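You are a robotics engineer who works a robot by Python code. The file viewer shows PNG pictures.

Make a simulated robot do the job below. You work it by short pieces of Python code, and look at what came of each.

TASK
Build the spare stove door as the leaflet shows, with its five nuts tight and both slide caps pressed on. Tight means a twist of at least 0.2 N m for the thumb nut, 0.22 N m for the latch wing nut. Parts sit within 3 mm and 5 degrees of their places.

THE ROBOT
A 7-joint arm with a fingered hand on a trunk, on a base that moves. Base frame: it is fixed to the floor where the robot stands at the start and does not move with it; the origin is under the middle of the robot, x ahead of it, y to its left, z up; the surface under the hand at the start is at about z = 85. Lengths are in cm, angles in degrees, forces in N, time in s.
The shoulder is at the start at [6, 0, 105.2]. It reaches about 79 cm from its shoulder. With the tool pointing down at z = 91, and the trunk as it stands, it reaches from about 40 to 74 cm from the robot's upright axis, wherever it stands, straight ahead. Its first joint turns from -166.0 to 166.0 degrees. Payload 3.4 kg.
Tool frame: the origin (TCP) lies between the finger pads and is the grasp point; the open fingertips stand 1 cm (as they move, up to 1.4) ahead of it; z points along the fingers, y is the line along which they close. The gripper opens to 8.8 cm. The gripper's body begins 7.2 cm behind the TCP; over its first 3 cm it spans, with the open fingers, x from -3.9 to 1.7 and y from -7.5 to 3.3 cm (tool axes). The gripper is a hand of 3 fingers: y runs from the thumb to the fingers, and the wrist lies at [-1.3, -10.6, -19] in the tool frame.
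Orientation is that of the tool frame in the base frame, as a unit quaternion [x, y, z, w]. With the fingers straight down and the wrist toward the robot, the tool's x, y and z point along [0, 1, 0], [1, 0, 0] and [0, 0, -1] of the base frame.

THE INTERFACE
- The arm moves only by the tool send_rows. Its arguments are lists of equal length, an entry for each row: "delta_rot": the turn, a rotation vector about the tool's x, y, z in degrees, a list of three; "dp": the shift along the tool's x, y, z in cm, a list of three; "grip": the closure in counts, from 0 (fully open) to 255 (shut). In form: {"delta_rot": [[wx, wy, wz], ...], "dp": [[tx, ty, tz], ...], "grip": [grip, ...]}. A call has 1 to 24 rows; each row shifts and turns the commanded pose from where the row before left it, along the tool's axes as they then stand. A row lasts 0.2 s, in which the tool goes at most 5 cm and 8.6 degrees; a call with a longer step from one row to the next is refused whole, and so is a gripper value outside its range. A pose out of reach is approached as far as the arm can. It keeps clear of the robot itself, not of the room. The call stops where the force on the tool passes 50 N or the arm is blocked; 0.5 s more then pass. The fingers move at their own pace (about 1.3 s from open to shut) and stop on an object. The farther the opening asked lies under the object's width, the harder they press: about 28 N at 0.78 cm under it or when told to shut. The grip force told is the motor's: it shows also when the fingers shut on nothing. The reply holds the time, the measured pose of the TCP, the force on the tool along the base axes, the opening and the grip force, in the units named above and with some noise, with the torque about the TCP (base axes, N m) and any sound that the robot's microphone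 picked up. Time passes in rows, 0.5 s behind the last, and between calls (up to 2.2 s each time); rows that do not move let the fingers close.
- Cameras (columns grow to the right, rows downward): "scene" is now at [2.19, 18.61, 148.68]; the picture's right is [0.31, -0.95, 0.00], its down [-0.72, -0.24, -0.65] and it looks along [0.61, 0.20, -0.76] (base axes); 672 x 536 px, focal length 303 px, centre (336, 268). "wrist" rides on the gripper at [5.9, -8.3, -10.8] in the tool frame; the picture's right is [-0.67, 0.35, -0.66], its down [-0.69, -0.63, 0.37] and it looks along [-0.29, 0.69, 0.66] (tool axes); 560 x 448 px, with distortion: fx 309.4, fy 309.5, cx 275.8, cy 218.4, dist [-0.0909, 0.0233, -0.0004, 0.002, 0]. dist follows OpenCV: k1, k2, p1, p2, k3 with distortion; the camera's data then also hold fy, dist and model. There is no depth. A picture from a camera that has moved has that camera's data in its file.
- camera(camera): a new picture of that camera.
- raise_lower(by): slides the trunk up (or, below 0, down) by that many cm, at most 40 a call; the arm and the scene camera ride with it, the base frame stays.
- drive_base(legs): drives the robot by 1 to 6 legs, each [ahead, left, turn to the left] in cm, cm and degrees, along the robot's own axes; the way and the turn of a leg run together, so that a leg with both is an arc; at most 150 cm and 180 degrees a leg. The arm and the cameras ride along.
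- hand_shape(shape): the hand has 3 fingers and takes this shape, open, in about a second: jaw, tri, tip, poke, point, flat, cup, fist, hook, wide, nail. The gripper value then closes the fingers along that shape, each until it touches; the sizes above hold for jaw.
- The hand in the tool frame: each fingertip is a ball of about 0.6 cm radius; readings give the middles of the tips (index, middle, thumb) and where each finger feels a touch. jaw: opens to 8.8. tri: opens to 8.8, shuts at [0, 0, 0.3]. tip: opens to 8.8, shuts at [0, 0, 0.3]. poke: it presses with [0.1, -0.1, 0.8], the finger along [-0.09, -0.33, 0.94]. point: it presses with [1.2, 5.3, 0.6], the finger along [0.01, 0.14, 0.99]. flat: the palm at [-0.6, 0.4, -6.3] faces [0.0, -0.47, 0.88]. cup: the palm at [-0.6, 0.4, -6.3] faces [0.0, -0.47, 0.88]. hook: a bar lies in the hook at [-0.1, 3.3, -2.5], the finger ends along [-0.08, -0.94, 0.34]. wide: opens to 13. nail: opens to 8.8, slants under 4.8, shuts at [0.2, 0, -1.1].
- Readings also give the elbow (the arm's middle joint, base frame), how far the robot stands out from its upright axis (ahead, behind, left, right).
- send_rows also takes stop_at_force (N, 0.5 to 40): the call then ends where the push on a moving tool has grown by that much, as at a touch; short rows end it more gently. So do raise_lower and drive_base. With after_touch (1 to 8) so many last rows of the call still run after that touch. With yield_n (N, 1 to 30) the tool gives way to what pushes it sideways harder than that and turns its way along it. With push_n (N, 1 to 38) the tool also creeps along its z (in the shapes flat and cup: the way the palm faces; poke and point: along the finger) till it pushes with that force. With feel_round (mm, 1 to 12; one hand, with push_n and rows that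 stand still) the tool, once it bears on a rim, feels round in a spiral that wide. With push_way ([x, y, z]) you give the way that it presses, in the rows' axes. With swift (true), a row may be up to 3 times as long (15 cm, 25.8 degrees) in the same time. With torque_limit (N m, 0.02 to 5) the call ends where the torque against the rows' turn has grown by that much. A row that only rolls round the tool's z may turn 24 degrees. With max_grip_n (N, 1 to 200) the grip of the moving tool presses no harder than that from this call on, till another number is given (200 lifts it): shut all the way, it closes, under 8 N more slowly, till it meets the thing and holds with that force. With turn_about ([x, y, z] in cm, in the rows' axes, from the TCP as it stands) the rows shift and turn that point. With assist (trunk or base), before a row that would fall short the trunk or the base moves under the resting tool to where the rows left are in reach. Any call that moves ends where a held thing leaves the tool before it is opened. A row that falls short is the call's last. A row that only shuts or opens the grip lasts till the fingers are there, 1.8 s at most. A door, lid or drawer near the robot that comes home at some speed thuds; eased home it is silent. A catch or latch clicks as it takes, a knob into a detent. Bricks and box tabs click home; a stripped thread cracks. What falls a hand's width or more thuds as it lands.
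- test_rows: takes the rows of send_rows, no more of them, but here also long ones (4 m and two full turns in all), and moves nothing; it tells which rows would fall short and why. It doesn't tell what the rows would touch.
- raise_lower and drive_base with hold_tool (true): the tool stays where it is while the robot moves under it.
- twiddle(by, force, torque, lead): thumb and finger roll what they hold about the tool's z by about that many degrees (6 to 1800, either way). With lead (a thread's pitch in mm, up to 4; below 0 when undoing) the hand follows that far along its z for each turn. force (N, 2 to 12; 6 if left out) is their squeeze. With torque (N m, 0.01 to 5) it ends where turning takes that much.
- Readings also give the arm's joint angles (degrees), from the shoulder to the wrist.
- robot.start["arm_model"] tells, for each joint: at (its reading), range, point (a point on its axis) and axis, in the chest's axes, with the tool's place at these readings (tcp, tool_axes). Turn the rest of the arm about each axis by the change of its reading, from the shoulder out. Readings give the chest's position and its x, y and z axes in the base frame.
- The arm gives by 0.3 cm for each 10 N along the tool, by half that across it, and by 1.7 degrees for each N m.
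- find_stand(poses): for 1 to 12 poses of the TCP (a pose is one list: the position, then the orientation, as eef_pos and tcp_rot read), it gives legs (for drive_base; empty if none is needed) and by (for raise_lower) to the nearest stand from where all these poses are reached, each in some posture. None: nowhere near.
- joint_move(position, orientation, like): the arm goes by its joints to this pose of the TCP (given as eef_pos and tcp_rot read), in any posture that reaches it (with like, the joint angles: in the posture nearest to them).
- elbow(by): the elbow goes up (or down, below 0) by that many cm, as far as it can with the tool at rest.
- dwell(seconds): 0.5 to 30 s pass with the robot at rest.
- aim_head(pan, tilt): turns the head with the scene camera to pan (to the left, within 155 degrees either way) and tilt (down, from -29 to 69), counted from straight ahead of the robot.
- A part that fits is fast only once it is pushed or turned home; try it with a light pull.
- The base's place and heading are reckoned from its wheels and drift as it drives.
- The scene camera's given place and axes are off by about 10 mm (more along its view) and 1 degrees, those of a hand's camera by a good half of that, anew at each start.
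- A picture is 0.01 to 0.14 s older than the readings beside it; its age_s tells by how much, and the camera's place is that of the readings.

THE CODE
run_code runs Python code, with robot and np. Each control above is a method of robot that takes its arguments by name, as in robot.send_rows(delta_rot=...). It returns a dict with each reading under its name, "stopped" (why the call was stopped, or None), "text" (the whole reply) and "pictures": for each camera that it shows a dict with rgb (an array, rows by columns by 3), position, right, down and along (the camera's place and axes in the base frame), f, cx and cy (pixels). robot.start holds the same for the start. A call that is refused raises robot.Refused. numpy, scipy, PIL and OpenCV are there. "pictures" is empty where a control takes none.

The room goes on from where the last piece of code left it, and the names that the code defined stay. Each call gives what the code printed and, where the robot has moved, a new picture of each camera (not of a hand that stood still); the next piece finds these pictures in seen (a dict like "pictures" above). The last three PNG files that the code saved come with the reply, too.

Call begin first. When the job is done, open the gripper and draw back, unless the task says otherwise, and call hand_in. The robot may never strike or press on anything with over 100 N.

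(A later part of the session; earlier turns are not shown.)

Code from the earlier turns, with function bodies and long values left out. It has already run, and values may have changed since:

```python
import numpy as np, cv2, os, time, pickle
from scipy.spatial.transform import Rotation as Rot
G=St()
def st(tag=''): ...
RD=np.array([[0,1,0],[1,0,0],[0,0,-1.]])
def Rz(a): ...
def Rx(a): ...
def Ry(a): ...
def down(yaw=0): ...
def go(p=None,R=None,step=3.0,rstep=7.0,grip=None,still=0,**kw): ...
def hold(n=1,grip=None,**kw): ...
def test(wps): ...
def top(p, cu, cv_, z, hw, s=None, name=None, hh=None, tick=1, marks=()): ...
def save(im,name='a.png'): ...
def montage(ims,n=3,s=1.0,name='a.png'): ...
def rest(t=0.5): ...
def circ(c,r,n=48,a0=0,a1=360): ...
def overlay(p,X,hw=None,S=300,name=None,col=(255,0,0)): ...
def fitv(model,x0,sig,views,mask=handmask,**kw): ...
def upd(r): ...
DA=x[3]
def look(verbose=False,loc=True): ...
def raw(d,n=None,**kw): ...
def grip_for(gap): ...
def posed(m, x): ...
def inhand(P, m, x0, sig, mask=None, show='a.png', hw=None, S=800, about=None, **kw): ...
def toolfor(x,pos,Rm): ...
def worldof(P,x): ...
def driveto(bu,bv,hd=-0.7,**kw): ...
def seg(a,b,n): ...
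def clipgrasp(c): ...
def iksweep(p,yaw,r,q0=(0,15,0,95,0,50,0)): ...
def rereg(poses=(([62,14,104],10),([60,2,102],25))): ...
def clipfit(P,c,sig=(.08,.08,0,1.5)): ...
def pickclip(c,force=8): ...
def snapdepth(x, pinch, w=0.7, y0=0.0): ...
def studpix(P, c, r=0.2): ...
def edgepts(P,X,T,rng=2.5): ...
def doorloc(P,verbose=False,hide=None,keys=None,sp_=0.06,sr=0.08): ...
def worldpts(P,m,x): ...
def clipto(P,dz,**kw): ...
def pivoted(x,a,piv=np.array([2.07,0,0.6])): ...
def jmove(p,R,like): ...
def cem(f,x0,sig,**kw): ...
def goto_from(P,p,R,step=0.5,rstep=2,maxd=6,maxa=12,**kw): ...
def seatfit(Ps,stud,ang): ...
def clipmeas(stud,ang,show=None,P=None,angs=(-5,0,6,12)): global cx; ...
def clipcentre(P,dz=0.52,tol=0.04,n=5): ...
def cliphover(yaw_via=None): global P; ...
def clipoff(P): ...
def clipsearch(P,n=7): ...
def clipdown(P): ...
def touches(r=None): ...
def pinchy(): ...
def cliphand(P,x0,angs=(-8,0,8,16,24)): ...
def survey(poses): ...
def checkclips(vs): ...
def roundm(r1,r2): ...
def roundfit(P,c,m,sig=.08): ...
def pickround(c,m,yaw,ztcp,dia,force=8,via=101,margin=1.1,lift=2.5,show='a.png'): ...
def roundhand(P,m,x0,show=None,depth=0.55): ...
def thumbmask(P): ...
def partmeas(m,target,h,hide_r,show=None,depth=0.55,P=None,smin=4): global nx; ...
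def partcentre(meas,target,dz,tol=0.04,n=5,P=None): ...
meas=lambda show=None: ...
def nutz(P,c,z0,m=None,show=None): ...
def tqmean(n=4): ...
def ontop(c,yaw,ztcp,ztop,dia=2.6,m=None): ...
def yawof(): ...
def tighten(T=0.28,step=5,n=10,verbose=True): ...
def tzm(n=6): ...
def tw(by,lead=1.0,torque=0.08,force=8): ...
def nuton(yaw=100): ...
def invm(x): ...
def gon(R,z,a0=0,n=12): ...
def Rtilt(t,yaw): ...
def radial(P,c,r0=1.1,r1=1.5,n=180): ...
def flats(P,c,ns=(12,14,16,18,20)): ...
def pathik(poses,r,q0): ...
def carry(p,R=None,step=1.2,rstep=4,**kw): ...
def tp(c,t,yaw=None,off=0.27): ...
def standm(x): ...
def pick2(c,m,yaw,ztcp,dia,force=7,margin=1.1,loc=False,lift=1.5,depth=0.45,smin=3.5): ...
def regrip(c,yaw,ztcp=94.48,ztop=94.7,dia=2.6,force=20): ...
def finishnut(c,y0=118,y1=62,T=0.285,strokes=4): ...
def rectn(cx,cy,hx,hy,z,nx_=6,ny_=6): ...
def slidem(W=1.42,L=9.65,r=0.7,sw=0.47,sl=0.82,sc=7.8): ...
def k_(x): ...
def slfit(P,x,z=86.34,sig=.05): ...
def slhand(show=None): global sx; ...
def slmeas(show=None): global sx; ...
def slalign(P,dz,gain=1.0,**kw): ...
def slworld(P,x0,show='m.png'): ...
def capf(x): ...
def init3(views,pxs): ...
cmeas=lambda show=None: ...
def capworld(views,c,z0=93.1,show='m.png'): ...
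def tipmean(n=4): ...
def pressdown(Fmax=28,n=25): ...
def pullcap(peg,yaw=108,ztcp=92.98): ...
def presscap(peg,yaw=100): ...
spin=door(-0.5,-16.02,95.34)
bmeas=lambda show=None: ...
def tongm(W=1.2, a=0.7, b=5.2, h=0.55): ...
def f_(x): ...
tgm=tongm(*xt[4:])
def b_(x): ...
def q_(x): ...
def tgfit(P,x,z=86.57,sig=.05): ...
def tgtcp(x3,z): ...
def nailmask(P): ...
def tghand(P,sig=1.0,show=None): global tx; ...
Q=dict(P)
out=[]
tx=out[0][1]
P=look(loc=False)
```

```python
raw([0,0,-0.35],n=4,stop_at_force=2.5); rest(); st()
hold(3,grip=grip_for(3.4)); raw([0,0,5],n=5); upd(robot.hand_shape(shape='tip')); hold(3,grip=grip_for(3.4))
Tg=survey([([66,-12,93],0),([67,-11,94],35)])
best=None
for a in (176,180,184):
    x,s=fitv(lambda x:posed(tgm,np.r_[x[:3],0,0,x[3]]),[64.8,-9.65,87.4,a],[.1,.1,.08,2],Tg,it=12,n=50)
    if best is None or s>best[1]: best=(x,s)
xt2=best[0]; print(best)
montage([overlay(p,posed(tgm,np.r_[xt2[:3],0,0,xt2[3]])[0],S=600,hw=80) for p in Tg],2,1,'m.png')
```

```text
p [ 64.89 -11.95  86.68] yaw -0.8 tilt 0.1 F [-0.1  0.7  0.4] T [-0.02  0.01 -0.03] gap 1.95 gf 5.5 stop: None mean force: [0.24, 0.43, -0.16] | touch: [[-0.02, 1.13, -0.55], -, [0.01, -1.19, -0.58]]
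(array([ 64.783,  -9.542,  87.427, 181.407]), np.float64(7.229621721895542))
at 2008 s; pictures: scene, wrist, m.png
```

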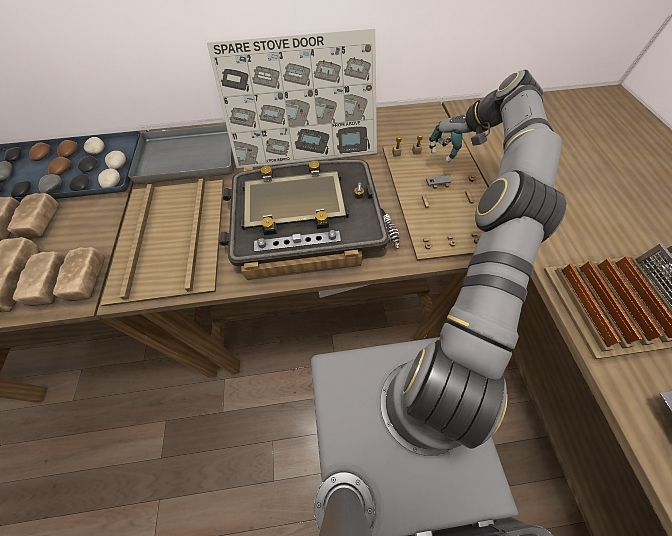

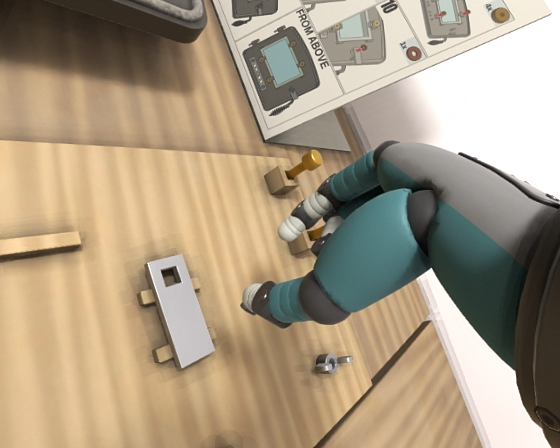

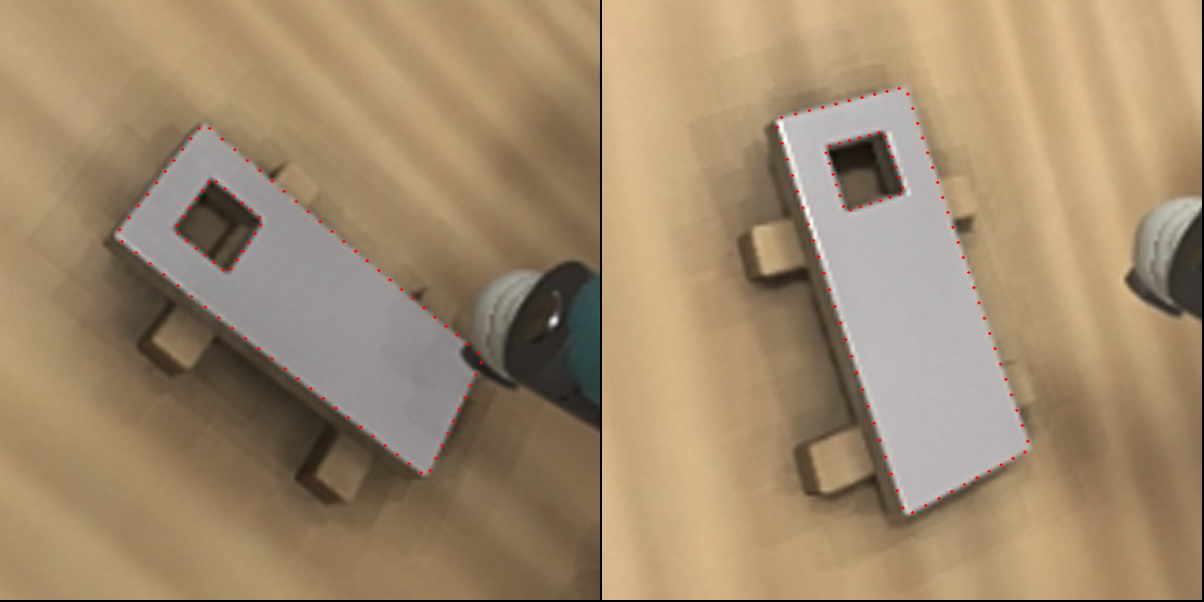

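```python
def tgtcp(x3,z):
    R=down(x3[2]-180); c=np.r_[x3[:2],0]+Rz(x3[2])@[0,2.15,0]; p=c-R@[0.03,-0.03,0]; p[2]=z; return p,R
x3=xt2[[0,1,3]]
go(*tgtcp(x3,91)); go(*tgtcp(x3,89),step=1,stop_at_force=3); rest(); P=look(); x3=tgfit(P,x3,87.43)
goto_from(P,*tgtcp(x3,87.36),step=0.5,stop_at_force=2); st()
for k in range(3):
    rest(); P=look(); x3=tgfit(P,x3,87.43,.03); e=tgtcp(x3,87.36)[0]-P['tp']; print(e); assert np.abs(e).max()<0.4
    if np.abs(e).max()<0.07: break
    raw(e*0.8,n=1)
hold(1,grip=grip_for(2.7),max_grip_n=5); hold(2,grip=255,max_grip_n=5); st()
raw([0,0,0.8],n=4); rest(); st(); P=look(loc=False)
def tghand(P,sig=1.0,show=None):
    global tx
    Q=dict(P); Q['mask']=thumbmask(P); out=[]
    Rc=Rot.from_rotvec(np.radians(tx[3:])).as_matrix(); pin=tx[:3]+Rc@[0,2.15,-0.3]
    for rx in (0,-7,7):
        R_=Rx(rx)@Rc; x0=np.r_[pin-R_@[0,2.15,-0.3],np.degrees(Rot.from_matrix(R_).as_rotvec())]
        out.append(inhand(Q,tgm,x0,np.array([.05,.06,.08,3,3,2])*sig,it=11,n=50,show=None))
    x,s=max(out,key=lambda a:a[1]); assert s>4.5,s
    if show: inhand(Q,tgm,x,[.005]*3+[.1]*3,it=2,n=20,hw=90,show=show)
    tx=snapdepth(x,[0,2.15,-0.3],w=0.5,y0=pinchy()); Rc=Rot.from_rotvec(np.radians(tx[3:])).as_matrix()
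    print('tongue mid in hand',(tx[:3]+Rc@[0,2.15,-0.3]).round(2),'ypr',Rot.from_matrix(Rz(180).T@Rc).as_euler('ZYX',degrees=True).round(1),'score %.1f'%s); return tx
tx=np.array([0,2.15,0.07,0,0,180.]); tghand(P,show='m.png')
```

```text
tongue [ 64.76  -9.51 181.56] 6.0
 p [ 64.82 -11.65  87.27] yaw 1.4 tilt 0.2 F [ 0.2  0.2 -1.2] T [0.01 0.01 0.  ] gap 3.54 gf 0.0 stop: None 
tongue [ 64.75  -9.53 180.94] 6.3
[-0.08  -0.014  0.04 ]
tongue [ 64.75  -9.56 181.07] 6.3
[-0.052 -0.027  0.003]
 p [ 64.81 -11.65  87.22] yaw 1.4 tilt 0.2 F [-0.  -0.1  0. ] T [ 0.05 -0.02 -0.01] gap 1.92 gf 4.6 stop: None mean force: [-0.01, 0.0, 0.07] | touch: [[0.01, 1.09, 0.42], -, [0.03, -1.33, 0.22]]
 p [ 64.8  -11.67  88.05] yaw 1.4 tilt 0.2 F [-0.2 -0.3 -0.5] T [-0.01 -0.03  0.02] gap 1.92 gf 5.2 stop: None mean force: [-0.04, -0.54, -0.59] | touch: [[-0.07, 1.13, 0.32], -, [-0.06, -1.32, 0.2]]
tongue mid in hand [-0.11 -0.02 -0.27] ypr [-1.  -0.2  1.2] score 5.8
at 2017 s; pictures: scene, wrist, m.png
```

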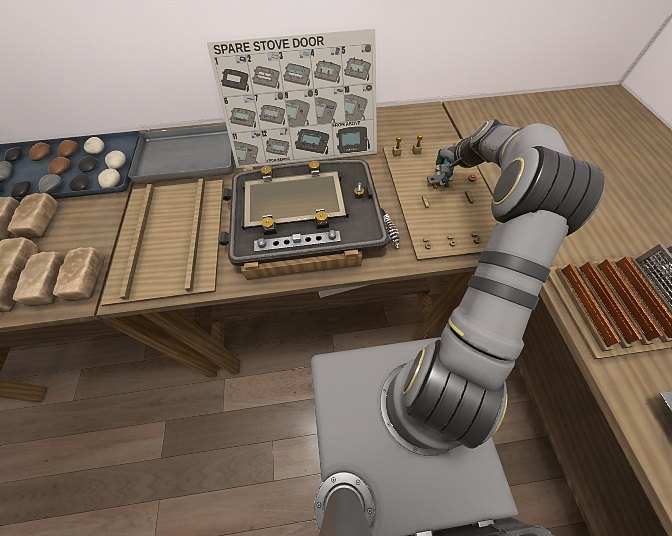

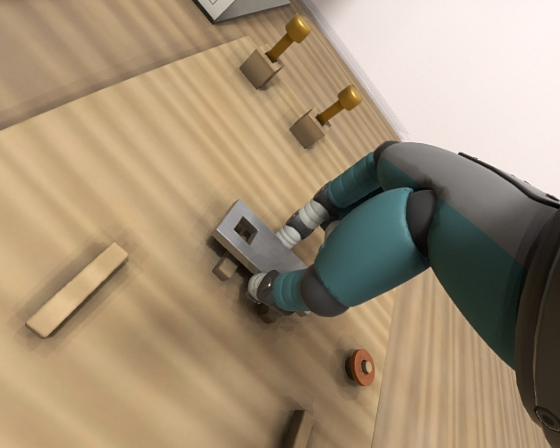

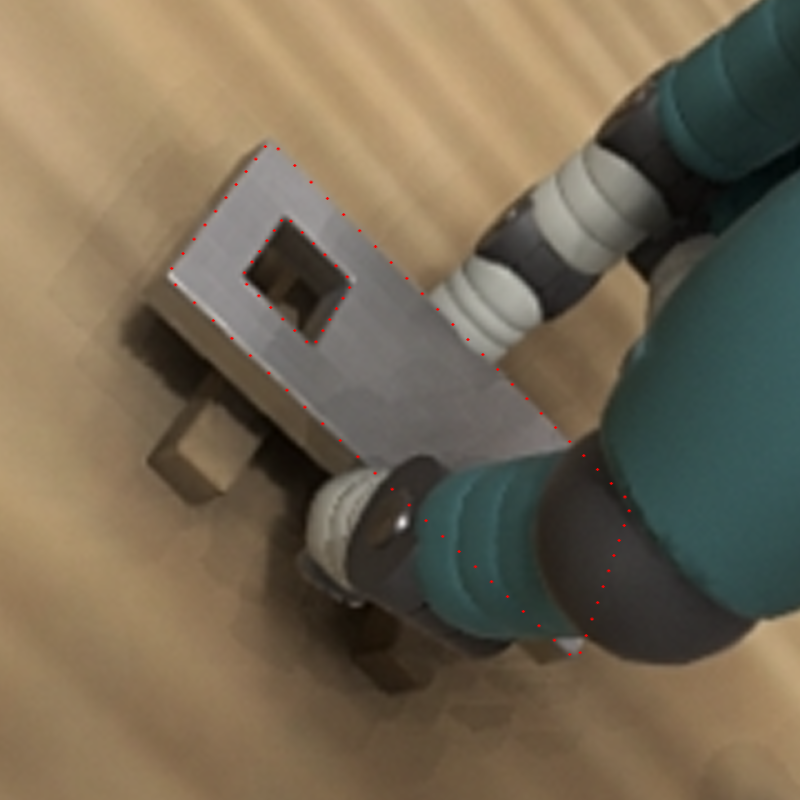

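```python
RT_=Rz(DA+180)
def tmeas(show=None):
    rest(); P=look(loc=False); assert touches()[2] is not None; tghand(P)
    pw,Rw=worldof(P,tx); box=np.array([[a*1.25,b,c] for a in(1,-1) for b in(-1.25,5.25) for c in(0,-.6)])@Rw.T+pw
    X=doorloc(P,hide=box); pw,Rw=worldof(P,tx); P['pw']=pw; P['Rw']=Rw; P['bot']=pw-0.6*Rw[:,2]
    P['e']=Rot.from_matrix(RT_.T@Rw).as_euler('ZYX',degrees=True)
    print('   hole bottom - spindle tip',(P['bot']-spin).round(2),'ypr',P['e'].round(1),'F',G.fm.round(1),'loc',P['dx'][:3].round(2))
    if show: montage([overlay(P,np.vstack([X,worldpts(P,tgm,tx)]),S=700,hw=200),overlay(P,np.vstack([circ(spin,0.3,24)[0],worldpts(P,tgm,tx)]),S=700,hw=70)],2,1,show)
    return P
def tmove(P,dz,level=0.0,n=None,force=2.5):
    # bring the hole bottom to spindle tip + dz, yaw corrected, optionally levelled
    e=P['e']; assert abs(e[0])<15 and np.abs(e[1:]).max()<20
    Rn=RT_@Ry(e[1]*(1-level))@Rx(e[2]*(1-level)); pos=spin+[0,0,dz]+0.6*Rn[:,2]
    p,R=toolfor(tx,pos,Rn); goto_from(P,p,R,step=0.3,rstep=2,maxd=3,maxa=20,stop_at_force=force)
carry([62,-4,90],down(0),step=1.0); carry([60,-1,97.3],down(DA),step=1.2); carry(spin+[0,-2.15,1.8],down(DA),step=1.2)
P=tmeas('m.png')
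```

```text
Traceback (most recent call last):
  File "code199", line 15, in <module>
    carry([62,-4,90],down(0),step=1.0); carry([60,-1,97.3],down(DA),step=1.2); carry(spin+[0,-2.15,1.8],down(DA),step=1.2)
    ~~~~~^^^^^^^^^^^^^^^^^^^^^^^^^^^^^
  File "code136", line 3, in carry
    assert not G.r['stopped'],G.r['stopped']
           ^^^^^^^^^^^^^^^^^^
AssertionError: stopped in row 6: the held thing left the tool; the commanded pose is now the measured one
at 2018 s; pictures: scene, wrist
```

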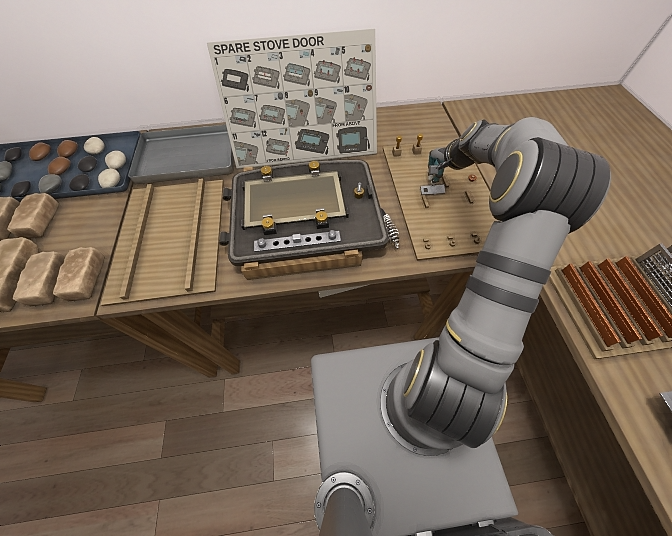

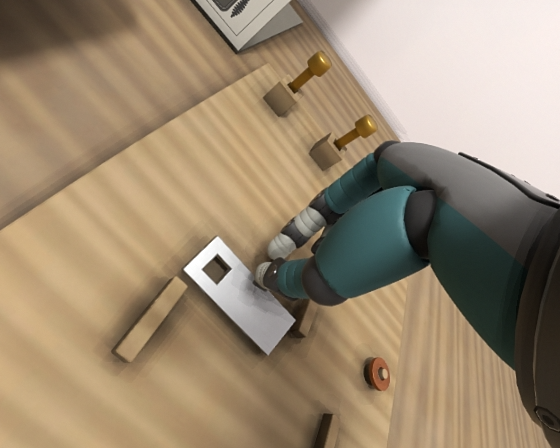

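```python
print(G.r.get('heard'),G.log[-1]); hold(2,grip=grip_for(3.4))
Tg=survey([([64,-7,94],0),([65,-6,95],35)])
best=None
for a in (184,190,196):
  for du in (-0.5,0,0.5):
    x,s=fitv(lambda x:posed(tgm,np.r_[x[:3],0,0,x[3]]),[62+du,-5.9,86.57,a],[.25,.25,.05,3],Tg,it=12,n=60)
    if best is None or s>best[1]: best=(x,s)
xt2=best[0]; print(best)
montage([overlay(p,posed(tgm,np.r_[xt2[:3],0,0,xt2[3]])[0],S=600,hw=100) for p in Tg]+[top(Tg[0],62,-8,86.6,7.5,40,None)],3,1,'m.png')
```

```text
None (2018.5, array([63.626, -8.79 , 88.86 ]), array([0.06 , 0.408, 0.4  ]), 'stopped in row 6: the held thing left the tool; the commanded pose is now the measured one')
(array([ 62.298,  -6.528,  86.576, 175.046]), np.float64(4.044922748554109))
at 2023 s; pictures: scene, wrist, m.png
```

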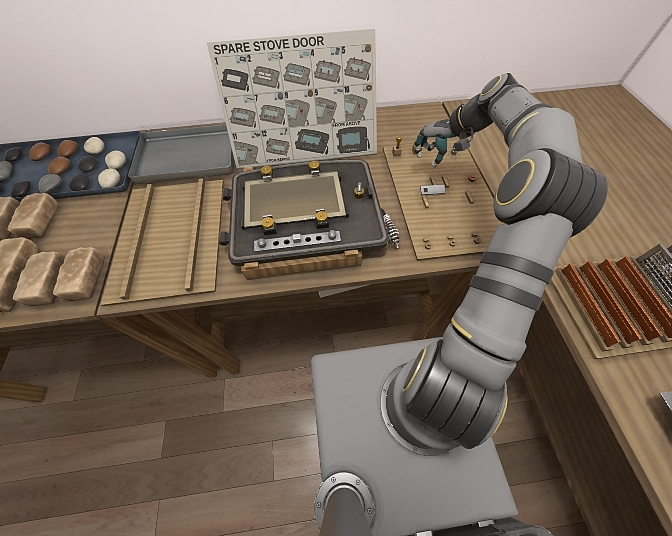

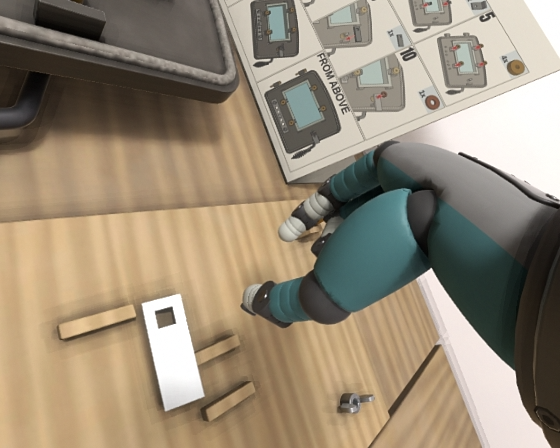

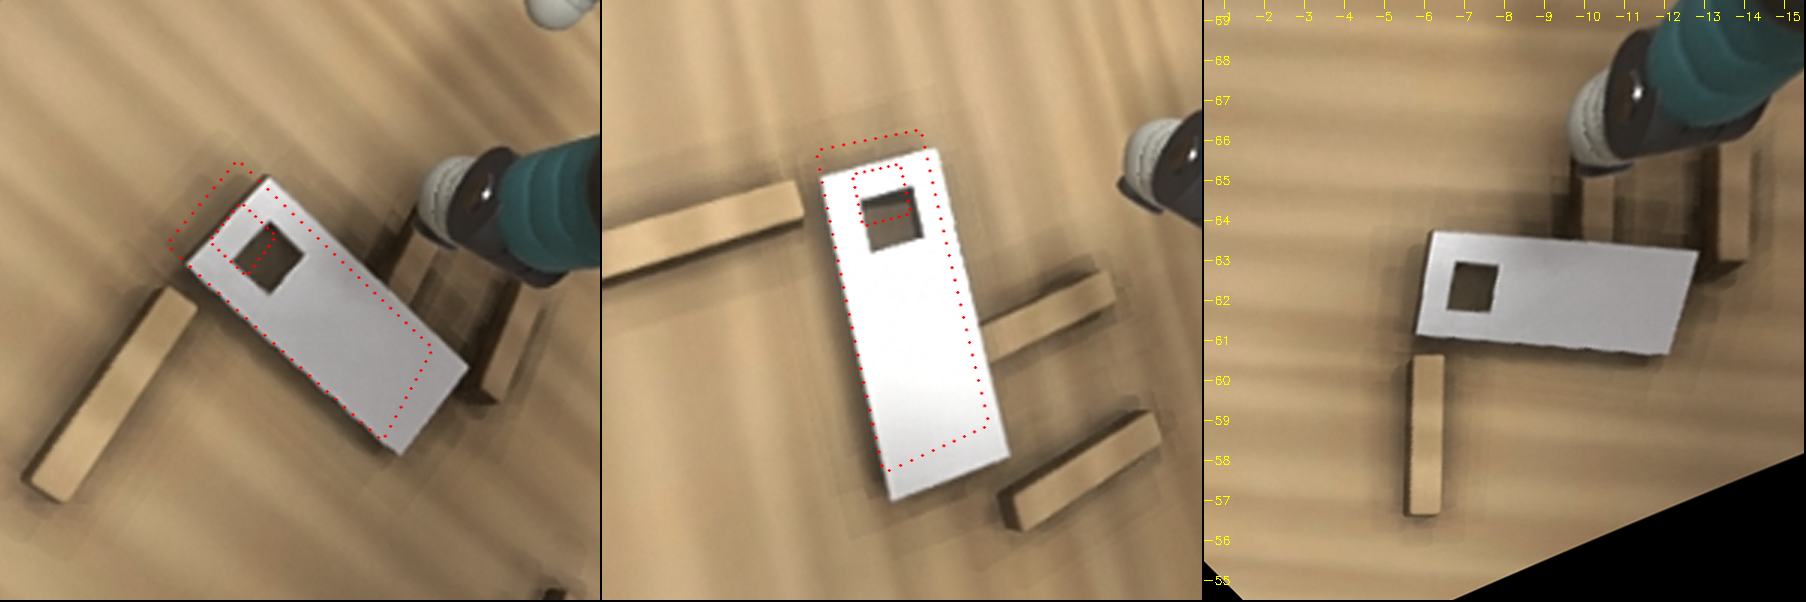

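```python
def tgworld(views,x0s,sig=(.12,.12,.1,3,3,2),show='m.png'):
    def f(x): return posed(tgm,np.r_[x[:3],np.degrees(Rot.from_euler('ZYX',x[3:][::-1],degrees=True).as_rotvec())])
    out=[fitv(f,x0,list(sig),views,it=14,n=60) for x0 in x0s]; x,s=max(out,key=lambda a:a[1]); print('tongue xyz',x[:3].round(2),'rx ry rz',x[3:].round(1),'score %.1f'%s)
    if show: montage([overlay(p,f(x)[0],S=600,hw=80) for p in views],len(views),1,show)
    return x,Rot.from_euler('ZYX',x[3:][::-1],degrees=True).as_matrix()
xt3,R3=tgworld(Tg,[[62.1,-6.9,87.0,0,ry,176] for ry in (15,22,28,-22)])
print(R3.round(2))
```

```text
tongue xyz [62.15 -7.07 87.02] rx ry rz [ -0.   22.6 175.4] score 9.0
[[-0.92 -0.08 -0.38]
 [ 0.07 -1.    0.03]
 [-0.38 -0.    0.92]]
at 2023 s; pictures: m.png
```

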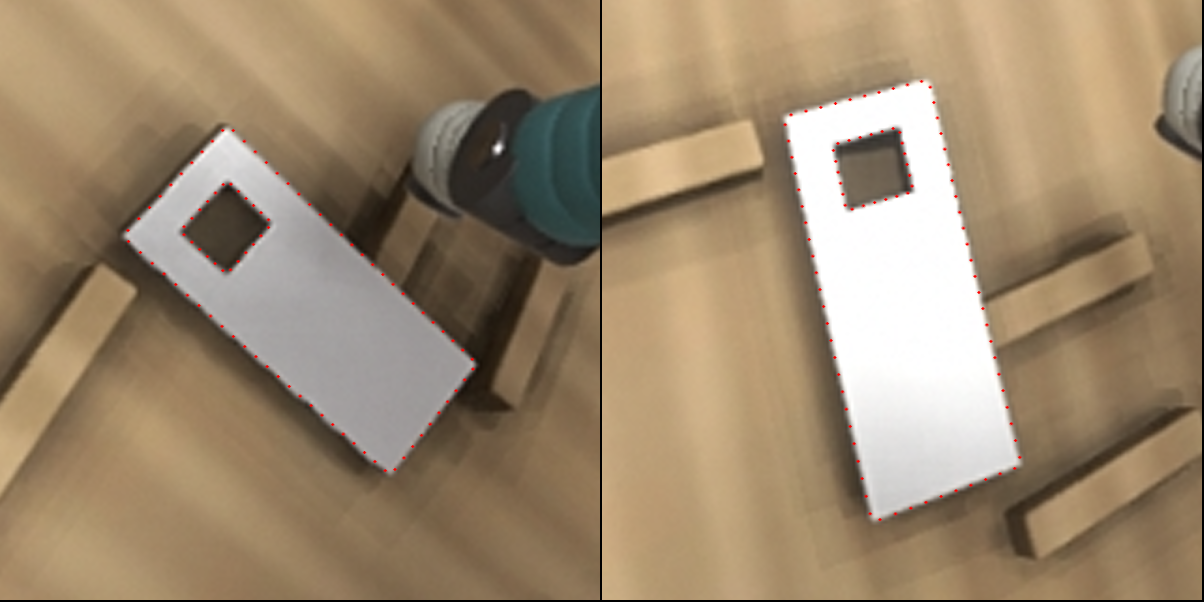

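```python
mid=xt3[:3]+R3@[0,2.0,-0.3]; R=down(xt3[5]-90); print(mid)
hold(2,grip=grip_for(7.4)); print(G.gap,G.tips.tolist())
go(mid+[0,0,5],R); rest(); P=look(); xt3,R3=tgworld([P]+Tg,[xt3],sig=(.04,.04,.04,1,1,1),show=None); mid=xt3[:3]+R3@[0,2.0,-0.3]
pM=mid+[0,0,0.22]
goto_from(P,pM+[0,0,1.5],R,step=1,stop_at_force=2); rest(); P=look()
goto_from(P,pM,R,step=0.4,stop_at_force=1.5); rest(); P=look(); st(); print(pM-P['tp'],G.q)
save(overlay(P,tgm[0]@R3.T+xt3[:3],S=800,hw=130),'m.png')
```

```text
[62.1   -9.071 86.743]
7.41 [[0.01, 4.34, 0.25], [-0.68, -0.32, -3.9], [0.07, -4.37, 0.26]]
tongue xyz [62.18 -7.1  86.93] rx ry rz [  0.   23.  175.4] score 8.8
Traceback (most recent call last):
  File "code202", line 5, in <module>
    goto_from(P,pM+[0,0,1.5],R,step=1,stop_at_force=2); rest(); P=look()
    ~~~~~~~~~^^^^^^^^^^^^^^^^^^^^^^^^^^^^^^^^^^^^^^^^^
  File "code81", line 14, in goto_from
    assert a<=maxa and d<=maxd, ('move too large',d,a)
           ^^^^^^^^^^^^^^^^^^^
AssertionError: ('move too large', np.float64(4.456470433635448), np.float64(15.833062270004033))
at 2027 s; pictures: scene, wrist
```

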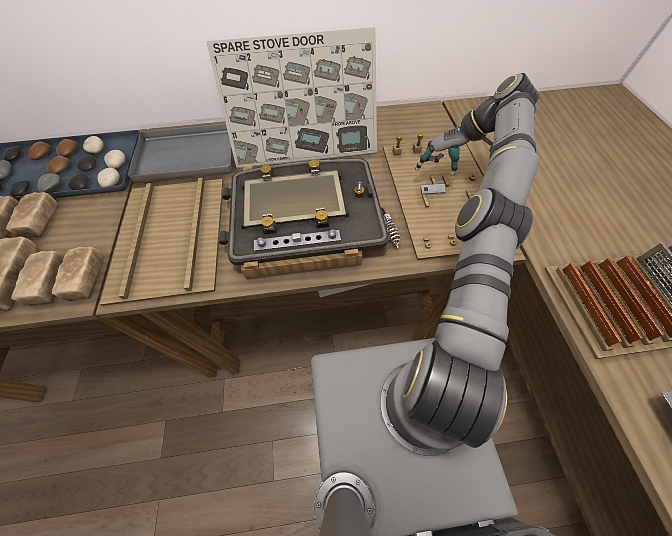

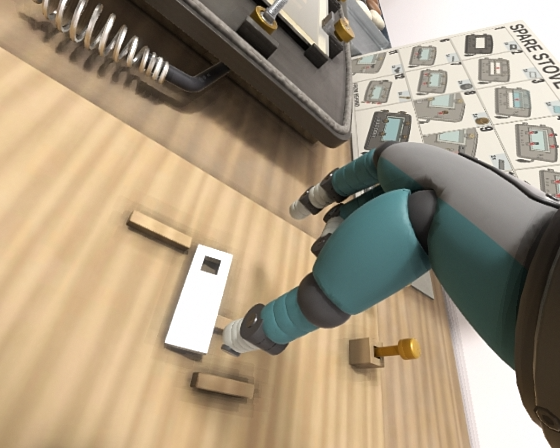

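```python
print(G.log[-3:]); go([58,-4,100],down(40)); driveto(14,9.6); vs=rereg()
go(mid+[0,0,5],R); assert not G.r['stopped']; rest(); P=look(); xt3,R3=tgworld([P]+Tg,[xt3],sig=(.04,.04,.04,1,1,1),show=None); mid=xt3[:3]+R3@[0,2.0,-0.3]
pM=mid+[0,0,0.27]
goto_from(P,pM+[0,0,1.5],R,step=1,stop_at_force=2); rest(); P=look()
goto_from(P,pM,R,step=0.4,stop_at_force=1.5); rest(); P=look(); st(); print(pM-P['tp'],G.q)
save(overlay(P,tgm[0]@R3.T+xt3[:3],S=800,hw=130),'m.png')
```

```text
[(2024.3, array([64.96 , -6.181, 95.09 ]), array([-0.647,  0.267,  0.2  ]), None), (2026.1, array([62.856, -8.192, 92.7  ]), array([0.131, 0.054, 0.3  ]), None), (2026.6, array([62.839, -8.206, 92.7  ]), array([ 0.098,  0.5  , -0.5  ]), None)]
base [13.562  9.037 -0.682] None 
register [-0.039  0.021  0.073 -0.075] n [291, 259] median px 0.18
tongue xyz [62.16 -7.09 86.93] rx ry rz [ -0.2  21.8 175.4] score 8.6
 p [62.02 -9.13 86.93] yaw 85.4 tilt 0.5 F [ 0.8 -0.6  0.1] T [0.01 0.01 0.01] gap 7.41 gf 0.0 stop: None mean force: [0.03, 0.0, 0.08]
[0.093 0.002 0.013] [  44.6   54.8   19.4   65.3   16.8   79.4 -122.5]
at 2040 s; pictures: scene, wrist, m.png
```

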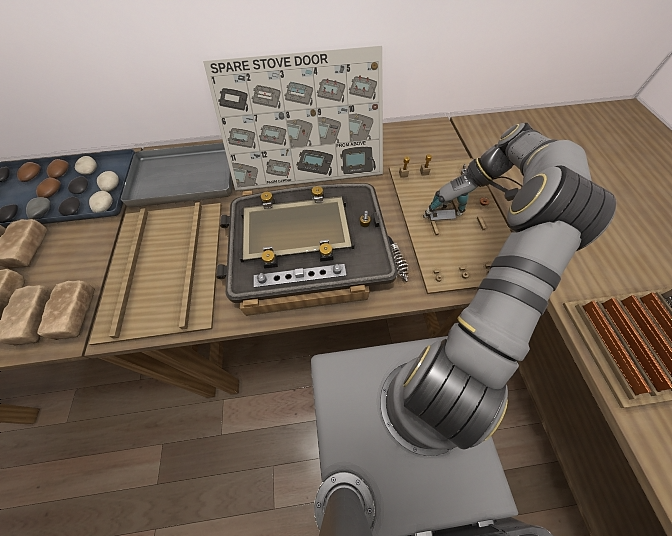

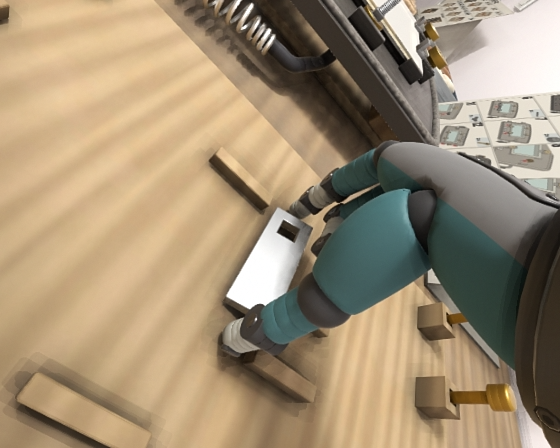

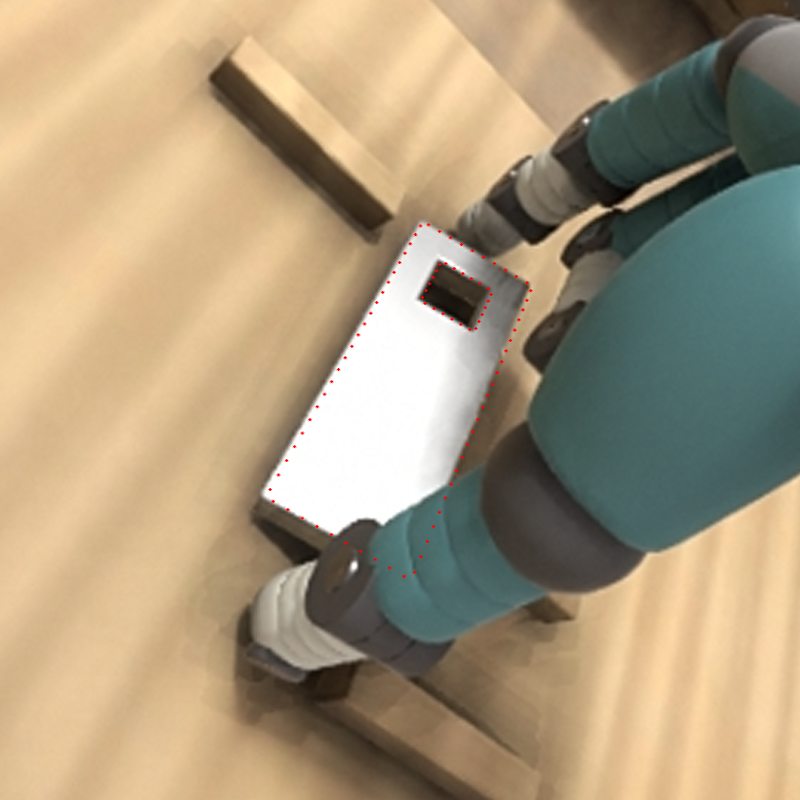

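```python
hold(2,grip=grip_for(6.7),max_grip_n=200); st()
hold(3,grip=grip_for(5.9)); st()
for k in range(8):
    rest(); print(G.gap,G.r['finger_force'],G.tips[0],G.tips[2],touches()[0],touches()[2],G.fm.round(1))
```

```text
p [62.02 -9.13 86.94] yaw 85.4 tilt 0.5 F [-0.1 -0.6  0.9] T [ 0.06 -0.03 -0.01] gap 6.67 gf 4.7 stop: None mean force: [0.03, -0.11, 0.14] | touch: [[0.06, 3.2, 0.51], -, [0.05, -3.2, 0.35]]
 p [62.01 -9.14 86.93] yaw 85.4 tilt 0.5 F [-0.2 -0.4  0.7] T [-0.01  0.    0.01] gap 6.13 gf 11.5 stop: None mean force: [-0.08, 0.1, -0.28] | touch: [[0.02, 3.21, 0.45], -, [-0.01, -3.24, 0.32]]
6.26 13.8 [0.04 3.49 0.43] [-0.03 -3.63  0.29] [0.02 3.22 0.41] [ 0.02 -3.23  0.34] [-0.3 -0.1  0.4]
6.26 13.7 [0.04 3.49 0.43] [-0.03 -3.63  0.29] [0.09 3.14 0.43] [ 0.02 -3.19  0.27] [-0.3  0.5  0.1]
6.25 12.5 [0.04 3.49 0.43] [-0.03 -3.63  0.29] [-0.03  3.14  0.4 ] [-0.09 -3.25  0.28] [-0.3 -0.2  0.1]
6.16 10.3 [0.04 3.49 0.43] [-0.03 -3.63  0.29] [0.07 3.17 0.44] [ 0.04 -3.11  0.34] [ 0.1  0.1 -0.3]
6.22 10.0 [0.04 3.49 0.43] [-0.03 -3.63  0.29] [0.02 3.22 0.43] [ 0.05 -3.17  0.26] [0.3 0.  0.3]
6.28 11.7 [0.04 3.49 0.43] [-0.03 -3.63  0.29] [0.01 3.24 0.35] [ 0.02 -3.18  0.28] [ 0.   0.1 -0.3]
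6.13 9.9 [0.04 3.49 0.43] [-0.03 -3.63  0.29] [0.   3.13 0.47] [ 0.01 -3.19  0.27] [ 0.3 -0.1 -0.1]
6.22 11.1 [0.04 3.49 0.43] [-0.03 -3.63  0.29] [0.04 3.22 0.49] [ 0.01 -3.13  0.3 ] [-0.2 -0.2 -0.3]
at 2047 s; pictures: scene, wrist
```

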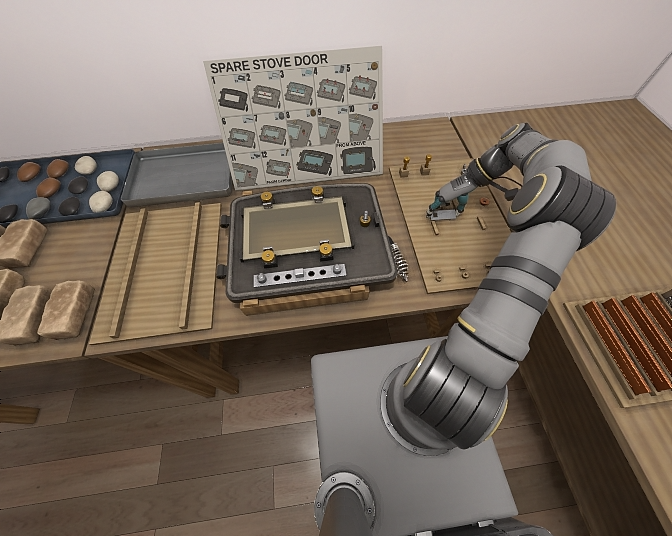

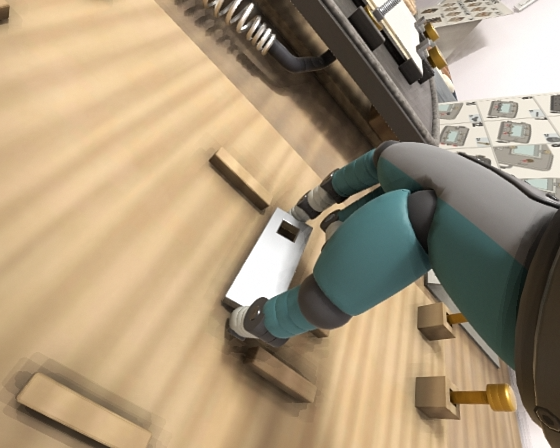

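```python
hold(2,grip=255,max_grip_n=7)
for k in range(5):
    rest(); print(G.gap,G.r['finger_force'],G.tips[0],G.tips[2],touches()[0],touches()[2],G.fm.round(1))
def widemask(P):
    m=np.full(P['mask'].shape,1,P['mask'].dtype)*P['mask'].max()
    for pl_ in ([(226,322),(232,304),(262,294),(298,275),(322,240),(378,188),(400,138),(560,195),(560,448),(400,345),(290,345),(240,345)],[(290,208),(378,138),(402,150),(345,215),(335,258),(312,258),(312,225),(298,224)]):
        cv2.fillPoly(m,[np.array(pl_,np.int32)],0)
    return m
def tghand(P,sig=1.0,show=None):
    global tx
    Q=dict(P); Q['mask']=widemask(P); out=[]
    Rc=Rot.from_rotvec(np.radians(tx[3:])).as_matrix(); pin=tx[:3]+Rc@[0,2.0,-0.3]
    for rx in (0,-8,8):
        R_=Rx(rx)@Rc; x0=np.r_[pin-R_@[0,2.0,-0.3],np.degrees(Rot.from_matrix(R_).as_rotvec())]
        out.append(inhand(Q,tgm,x0,np.array([.05,.05,.07,2.5,2.5,1.5])*sig,it=11,n=50,show=None))
    x,s=max(out,key=lambda a:a[1]); assert s>4.5,s
    if show: inhand(Q,tgm,x,[.005]*3+[.1]*3,it=2,n=20,hw=100,show=show)
    tx=snapdepth(x,[0,2.0,-0.3],w=0.5,y0=pinchy()); Rc=Rot.from_rotvec(np.radians(tx[3:])).as_matrix()
    print('mid in hand',(tx[:3]+Rc@[0,2.0,-0.3]).round(2),'ypr',Rot.from_matrix(Rz(90).T@Rc).as_euler('ZYX',degrees=True).round(1),'score %.1f'%s,'gap',G.gap,G.r['finger_force']); return tx
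P=look(loc=False); H=P['tR']@RD.T; tx=np.r_[H.T@(np.r_[xt3[:2],87.02]-P['tp']),np.degrees(Rot.from_matrix(H.T@R3).as_rotvec())]; tghand(P)
raw([0,0,0.5],n=3)
for k in range(4): rest(); P=look(loc=False); tghand(P,show='m.png')
st()
```

```text
6.16 6.5 [0.04 3.49 0.43] [-0.03 -3.76  0.32] [0.04 3.19 0.35] [ 0.02 -3.22  0.35] [ 0.2 -0.1 -0. ]
6.17 6.4 [-0.04  3.46  0.27] [ 0.1  -3.62  0.28] [0.02 3.18 0.4 ] [ 0.02 -3.13  0.35] [-0.3  0.2 -0.3]
6.17 7.0 [-0.04  3.46  0.27] [ 0.1  -3.62  0.28] [0.07 3.22 0.43] [ 0.02 -3.21  0.4 ] [-0.   0.1 -0.1]
6.17 7.4 [-0.04  3.46  0.27] [ 0.1  -3.62  0.28] [-0.01  3.16  0.4 ] [-0.03 -3.23  0.21] [ 0.1 -0.3  0. ]
6.17 7.1 [-0.04  3.46  0.27] [ 0.1  -3.62  0.28] [0.03 3.16 0.39] [ 0.03 -3.22  0.34] [ 0.5 -0.  -0. ]
mid in hand [-0.03 -0.03 -0.25] ypr [-0.3 22.1 -0.6] score 8.7 gap 6.17 7.1
mid in hand [-0.   -0.04 -0.26] ypr [-0.4 24.5 -0.6] score 8.4 gap 6.17 6.6
mid in hand [-0.01 -0.04 -0.26] ypr [-0.5 24.3 -0.8] score 8.5 gap 6.17 7.0
mid in hand [-0.02 -0.04 -0.25] ypr [-0.4 24.6 -0.6] score 8.4 gap 6.17 6.7
mid in hand [-0.01 -0.04 -0.25] ypr [-0.4 24.  -0.6] score 8.5 gap 6.17 7.2
 p [62.23 -8.99 87.37] yaw 85.4 tilt 0.5 F [ 0.1 -0.8 -1.2] T [-0.06 -0.04  0.02] gap 6.17 gf 7.2 stop: None mean force: [0.06, -0.15, -0.67] | touch: [[-0.07, 3.26, 0.27], -, [-0.03, -3.21, 0.31]]
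at 2053 s; pictures: scene, wrist, m.png
```

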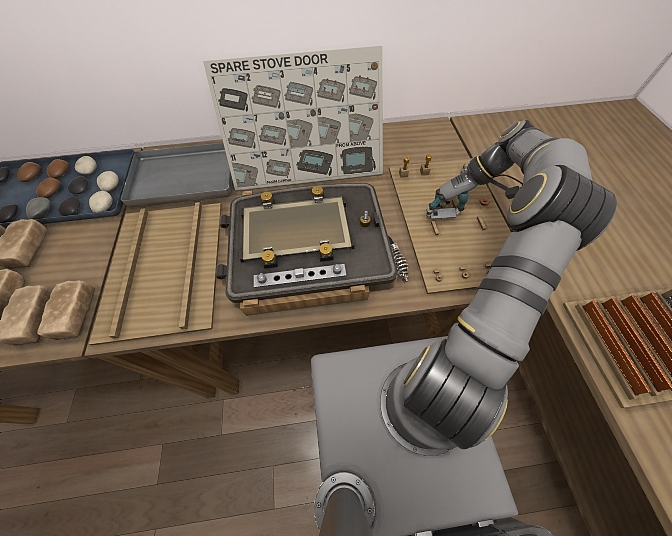

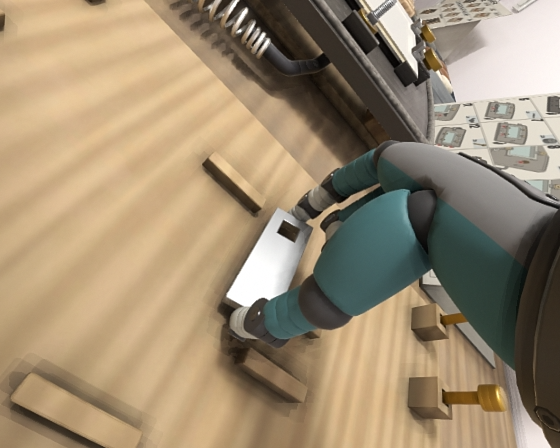

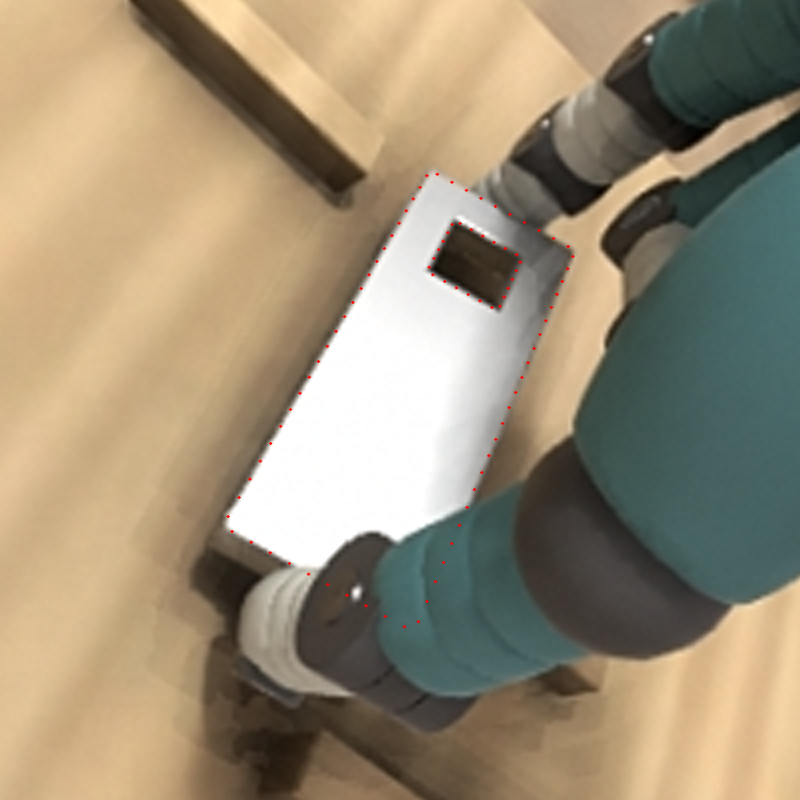

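```python
def tgpose(mid_,): 
    Rn=RT_; return toolfor(tx,np.array(mid_)-Rn@[0,2.0,-0.3],Rn)
raw([0,0,0.9],n=3); p,R=tgpose([62.2,-9,88.0]); print(test([(p,R),tgpose([60,-3,97]),tgpose(spin+[0,-2,1.5]),tgpose(spin+[0,-2,-2.05])]))
carry(p,R,step=0.5,rstep=3); rest(); P=look(loc=False); tghand(P)
for m_ in ([62.2,-5,88],[62.2,-9,88],[62,-4,88.3]):
    carry(*tgpose(m_),step=1.0); rest(); P=look(loc=False); tghand(P,show='m.png')
print(G.q)
```

```text
would fall short: row 1, 2 (row 1: joint 6 at its end (1 is at the shoulder); short by 0.1 cm and 5.0 degrees; another posture of the arm reaches the last pose; with assist the robot looks for a place from which the rows are in reach)
fingertips at the last pose, as now bent (base frame): [[49.6, 34.5, 93.4], [53.5, 32.1, 97.8], [52.2, 27.9, 93.4]]
mid in hand [ 0.01 -0.07 -0.25] ypr [-0.3 24.5 -0.4] score 8.1 gap 6.17 6.5
mid in hand [ 0.03 -0.08 -0.27] ypr [-0.4 25.2 -0.6] score 7.4 gap 6.17 6.5
mid in hand [ 0.03 -0.08 -0.28] ypr [-0.3 25.4 -0.7] score 7.5 gap 6.17 7.4
mid in hand [-0.02 -0.06 -0.22] ypr [-0.2 24.1 -0.3] score 7.0 gap 6.12 6.8
[  28.1   73.8   14.1   30.3   13.4  110.7 -100.6]
at 2061 s; pictures: scene, wrist, m.png
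```

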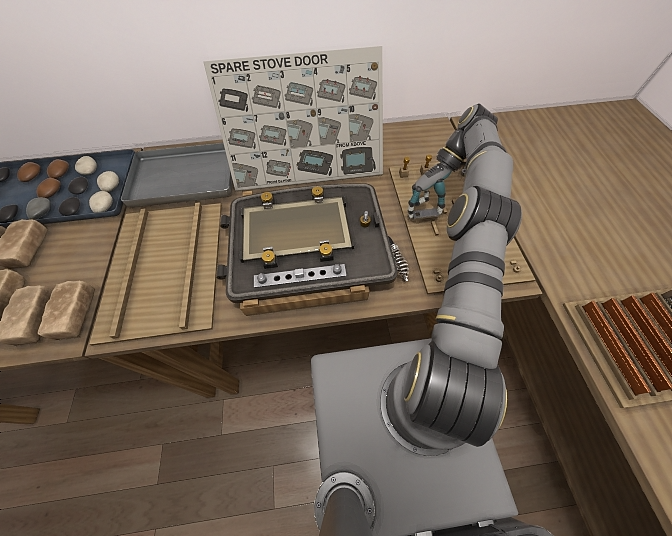

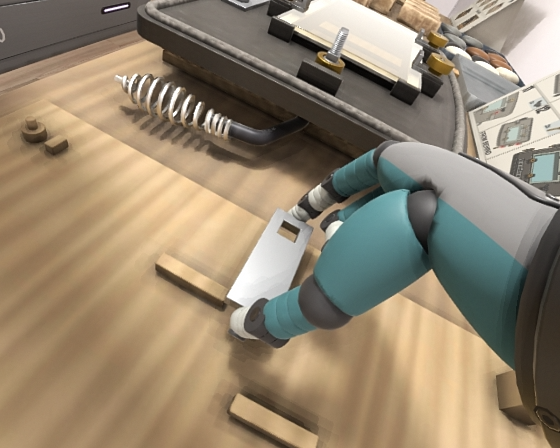

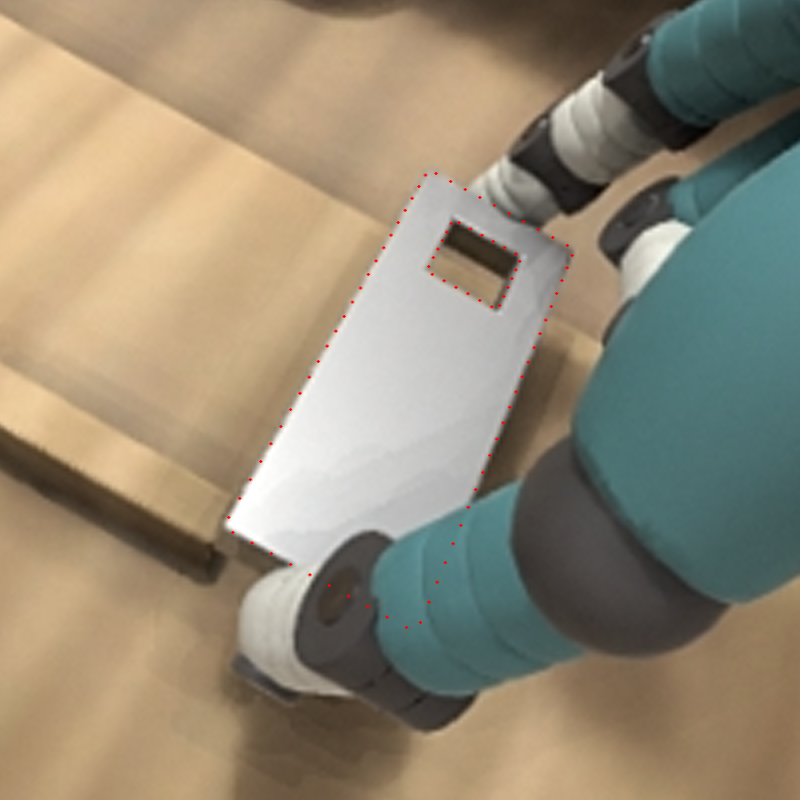

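```python
def tmeas(show=None):
    rest(); P=look(loc=False); assert touches()[2] is not None; tghand(P)
    pw,Rw=worldof(P,tx); box=np.array([[a*1.25,b,c] for a in(1,-1) for b in(-1.25,5.25) for c in(0,-.6)])@Rw.T+pw
    P['mask']=P['mask']*(widemask(P)>0)
    X=doorloc(P,hide=box); pw,Rw=worldof(P,tx); P['pw']=pw; P['Rw']=Rw; P['bot']=pw-0.6*Rw[:,2]
    P['e']=Rot.from_matrix(RT_.T@Rw).as_euler('ZYX',degrees=True)
    print('   hole bottom - spindle tip',(P['bot']-spin).round(2),'ypr',P['e'].round(1),'F',G.fm.round(1),'loc',P['dx'][:3].round(2))
    if show: montage([overlay(P,np.vstack([X,worldpts(P,tgm,tx)]),S=700,hw=200),overlay(P,np.vstack([circ(spin,0.3,24)[0],circ(spin-[0,0,2.34],1.13,24)[0],worldpts(P,tgm,tx)]),S=700,hw=70)],2,1,show)
    return P
w=[(np.array([60,-3,97.3]),Rtilt(-10,89)),(spin+[0,-2,2.2],Rtilt(-15,89)),tgpose(spin+[0,-2,1.1])]
print(test(w))
carry(*w[0],step=1.2); carry(*w[1],step=1.2); carry(*w[2],step=0.5,rstep=3,stop_at_force=3); print(G.q)
P=tmeas('m.png')
```

```text
every row is in reach
fingertips at the last pose, as now bent (base frame): [[49.4, 34.5, 96.4], [53.4, 32.0, 100.9], [52.1, 27.8, 96.4]]
[ 25.1  42.   21.7  73.   20.2  92.8 -90.7]
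mid in hand [-0.05 -0.04 -0.17] ypr [-0.1 25.2  0.3] score 8.0 gap 6.12 6.9
   hole bottom - spindle tip [ 0.09 -0.12  1.  ] ypr [-0.   1.1  0.7] F [-0.1 -0.2 -0.5] loc [-0.02  0.02  0.04]
at 2067 s; pictures: scene, wrist, m.png
```

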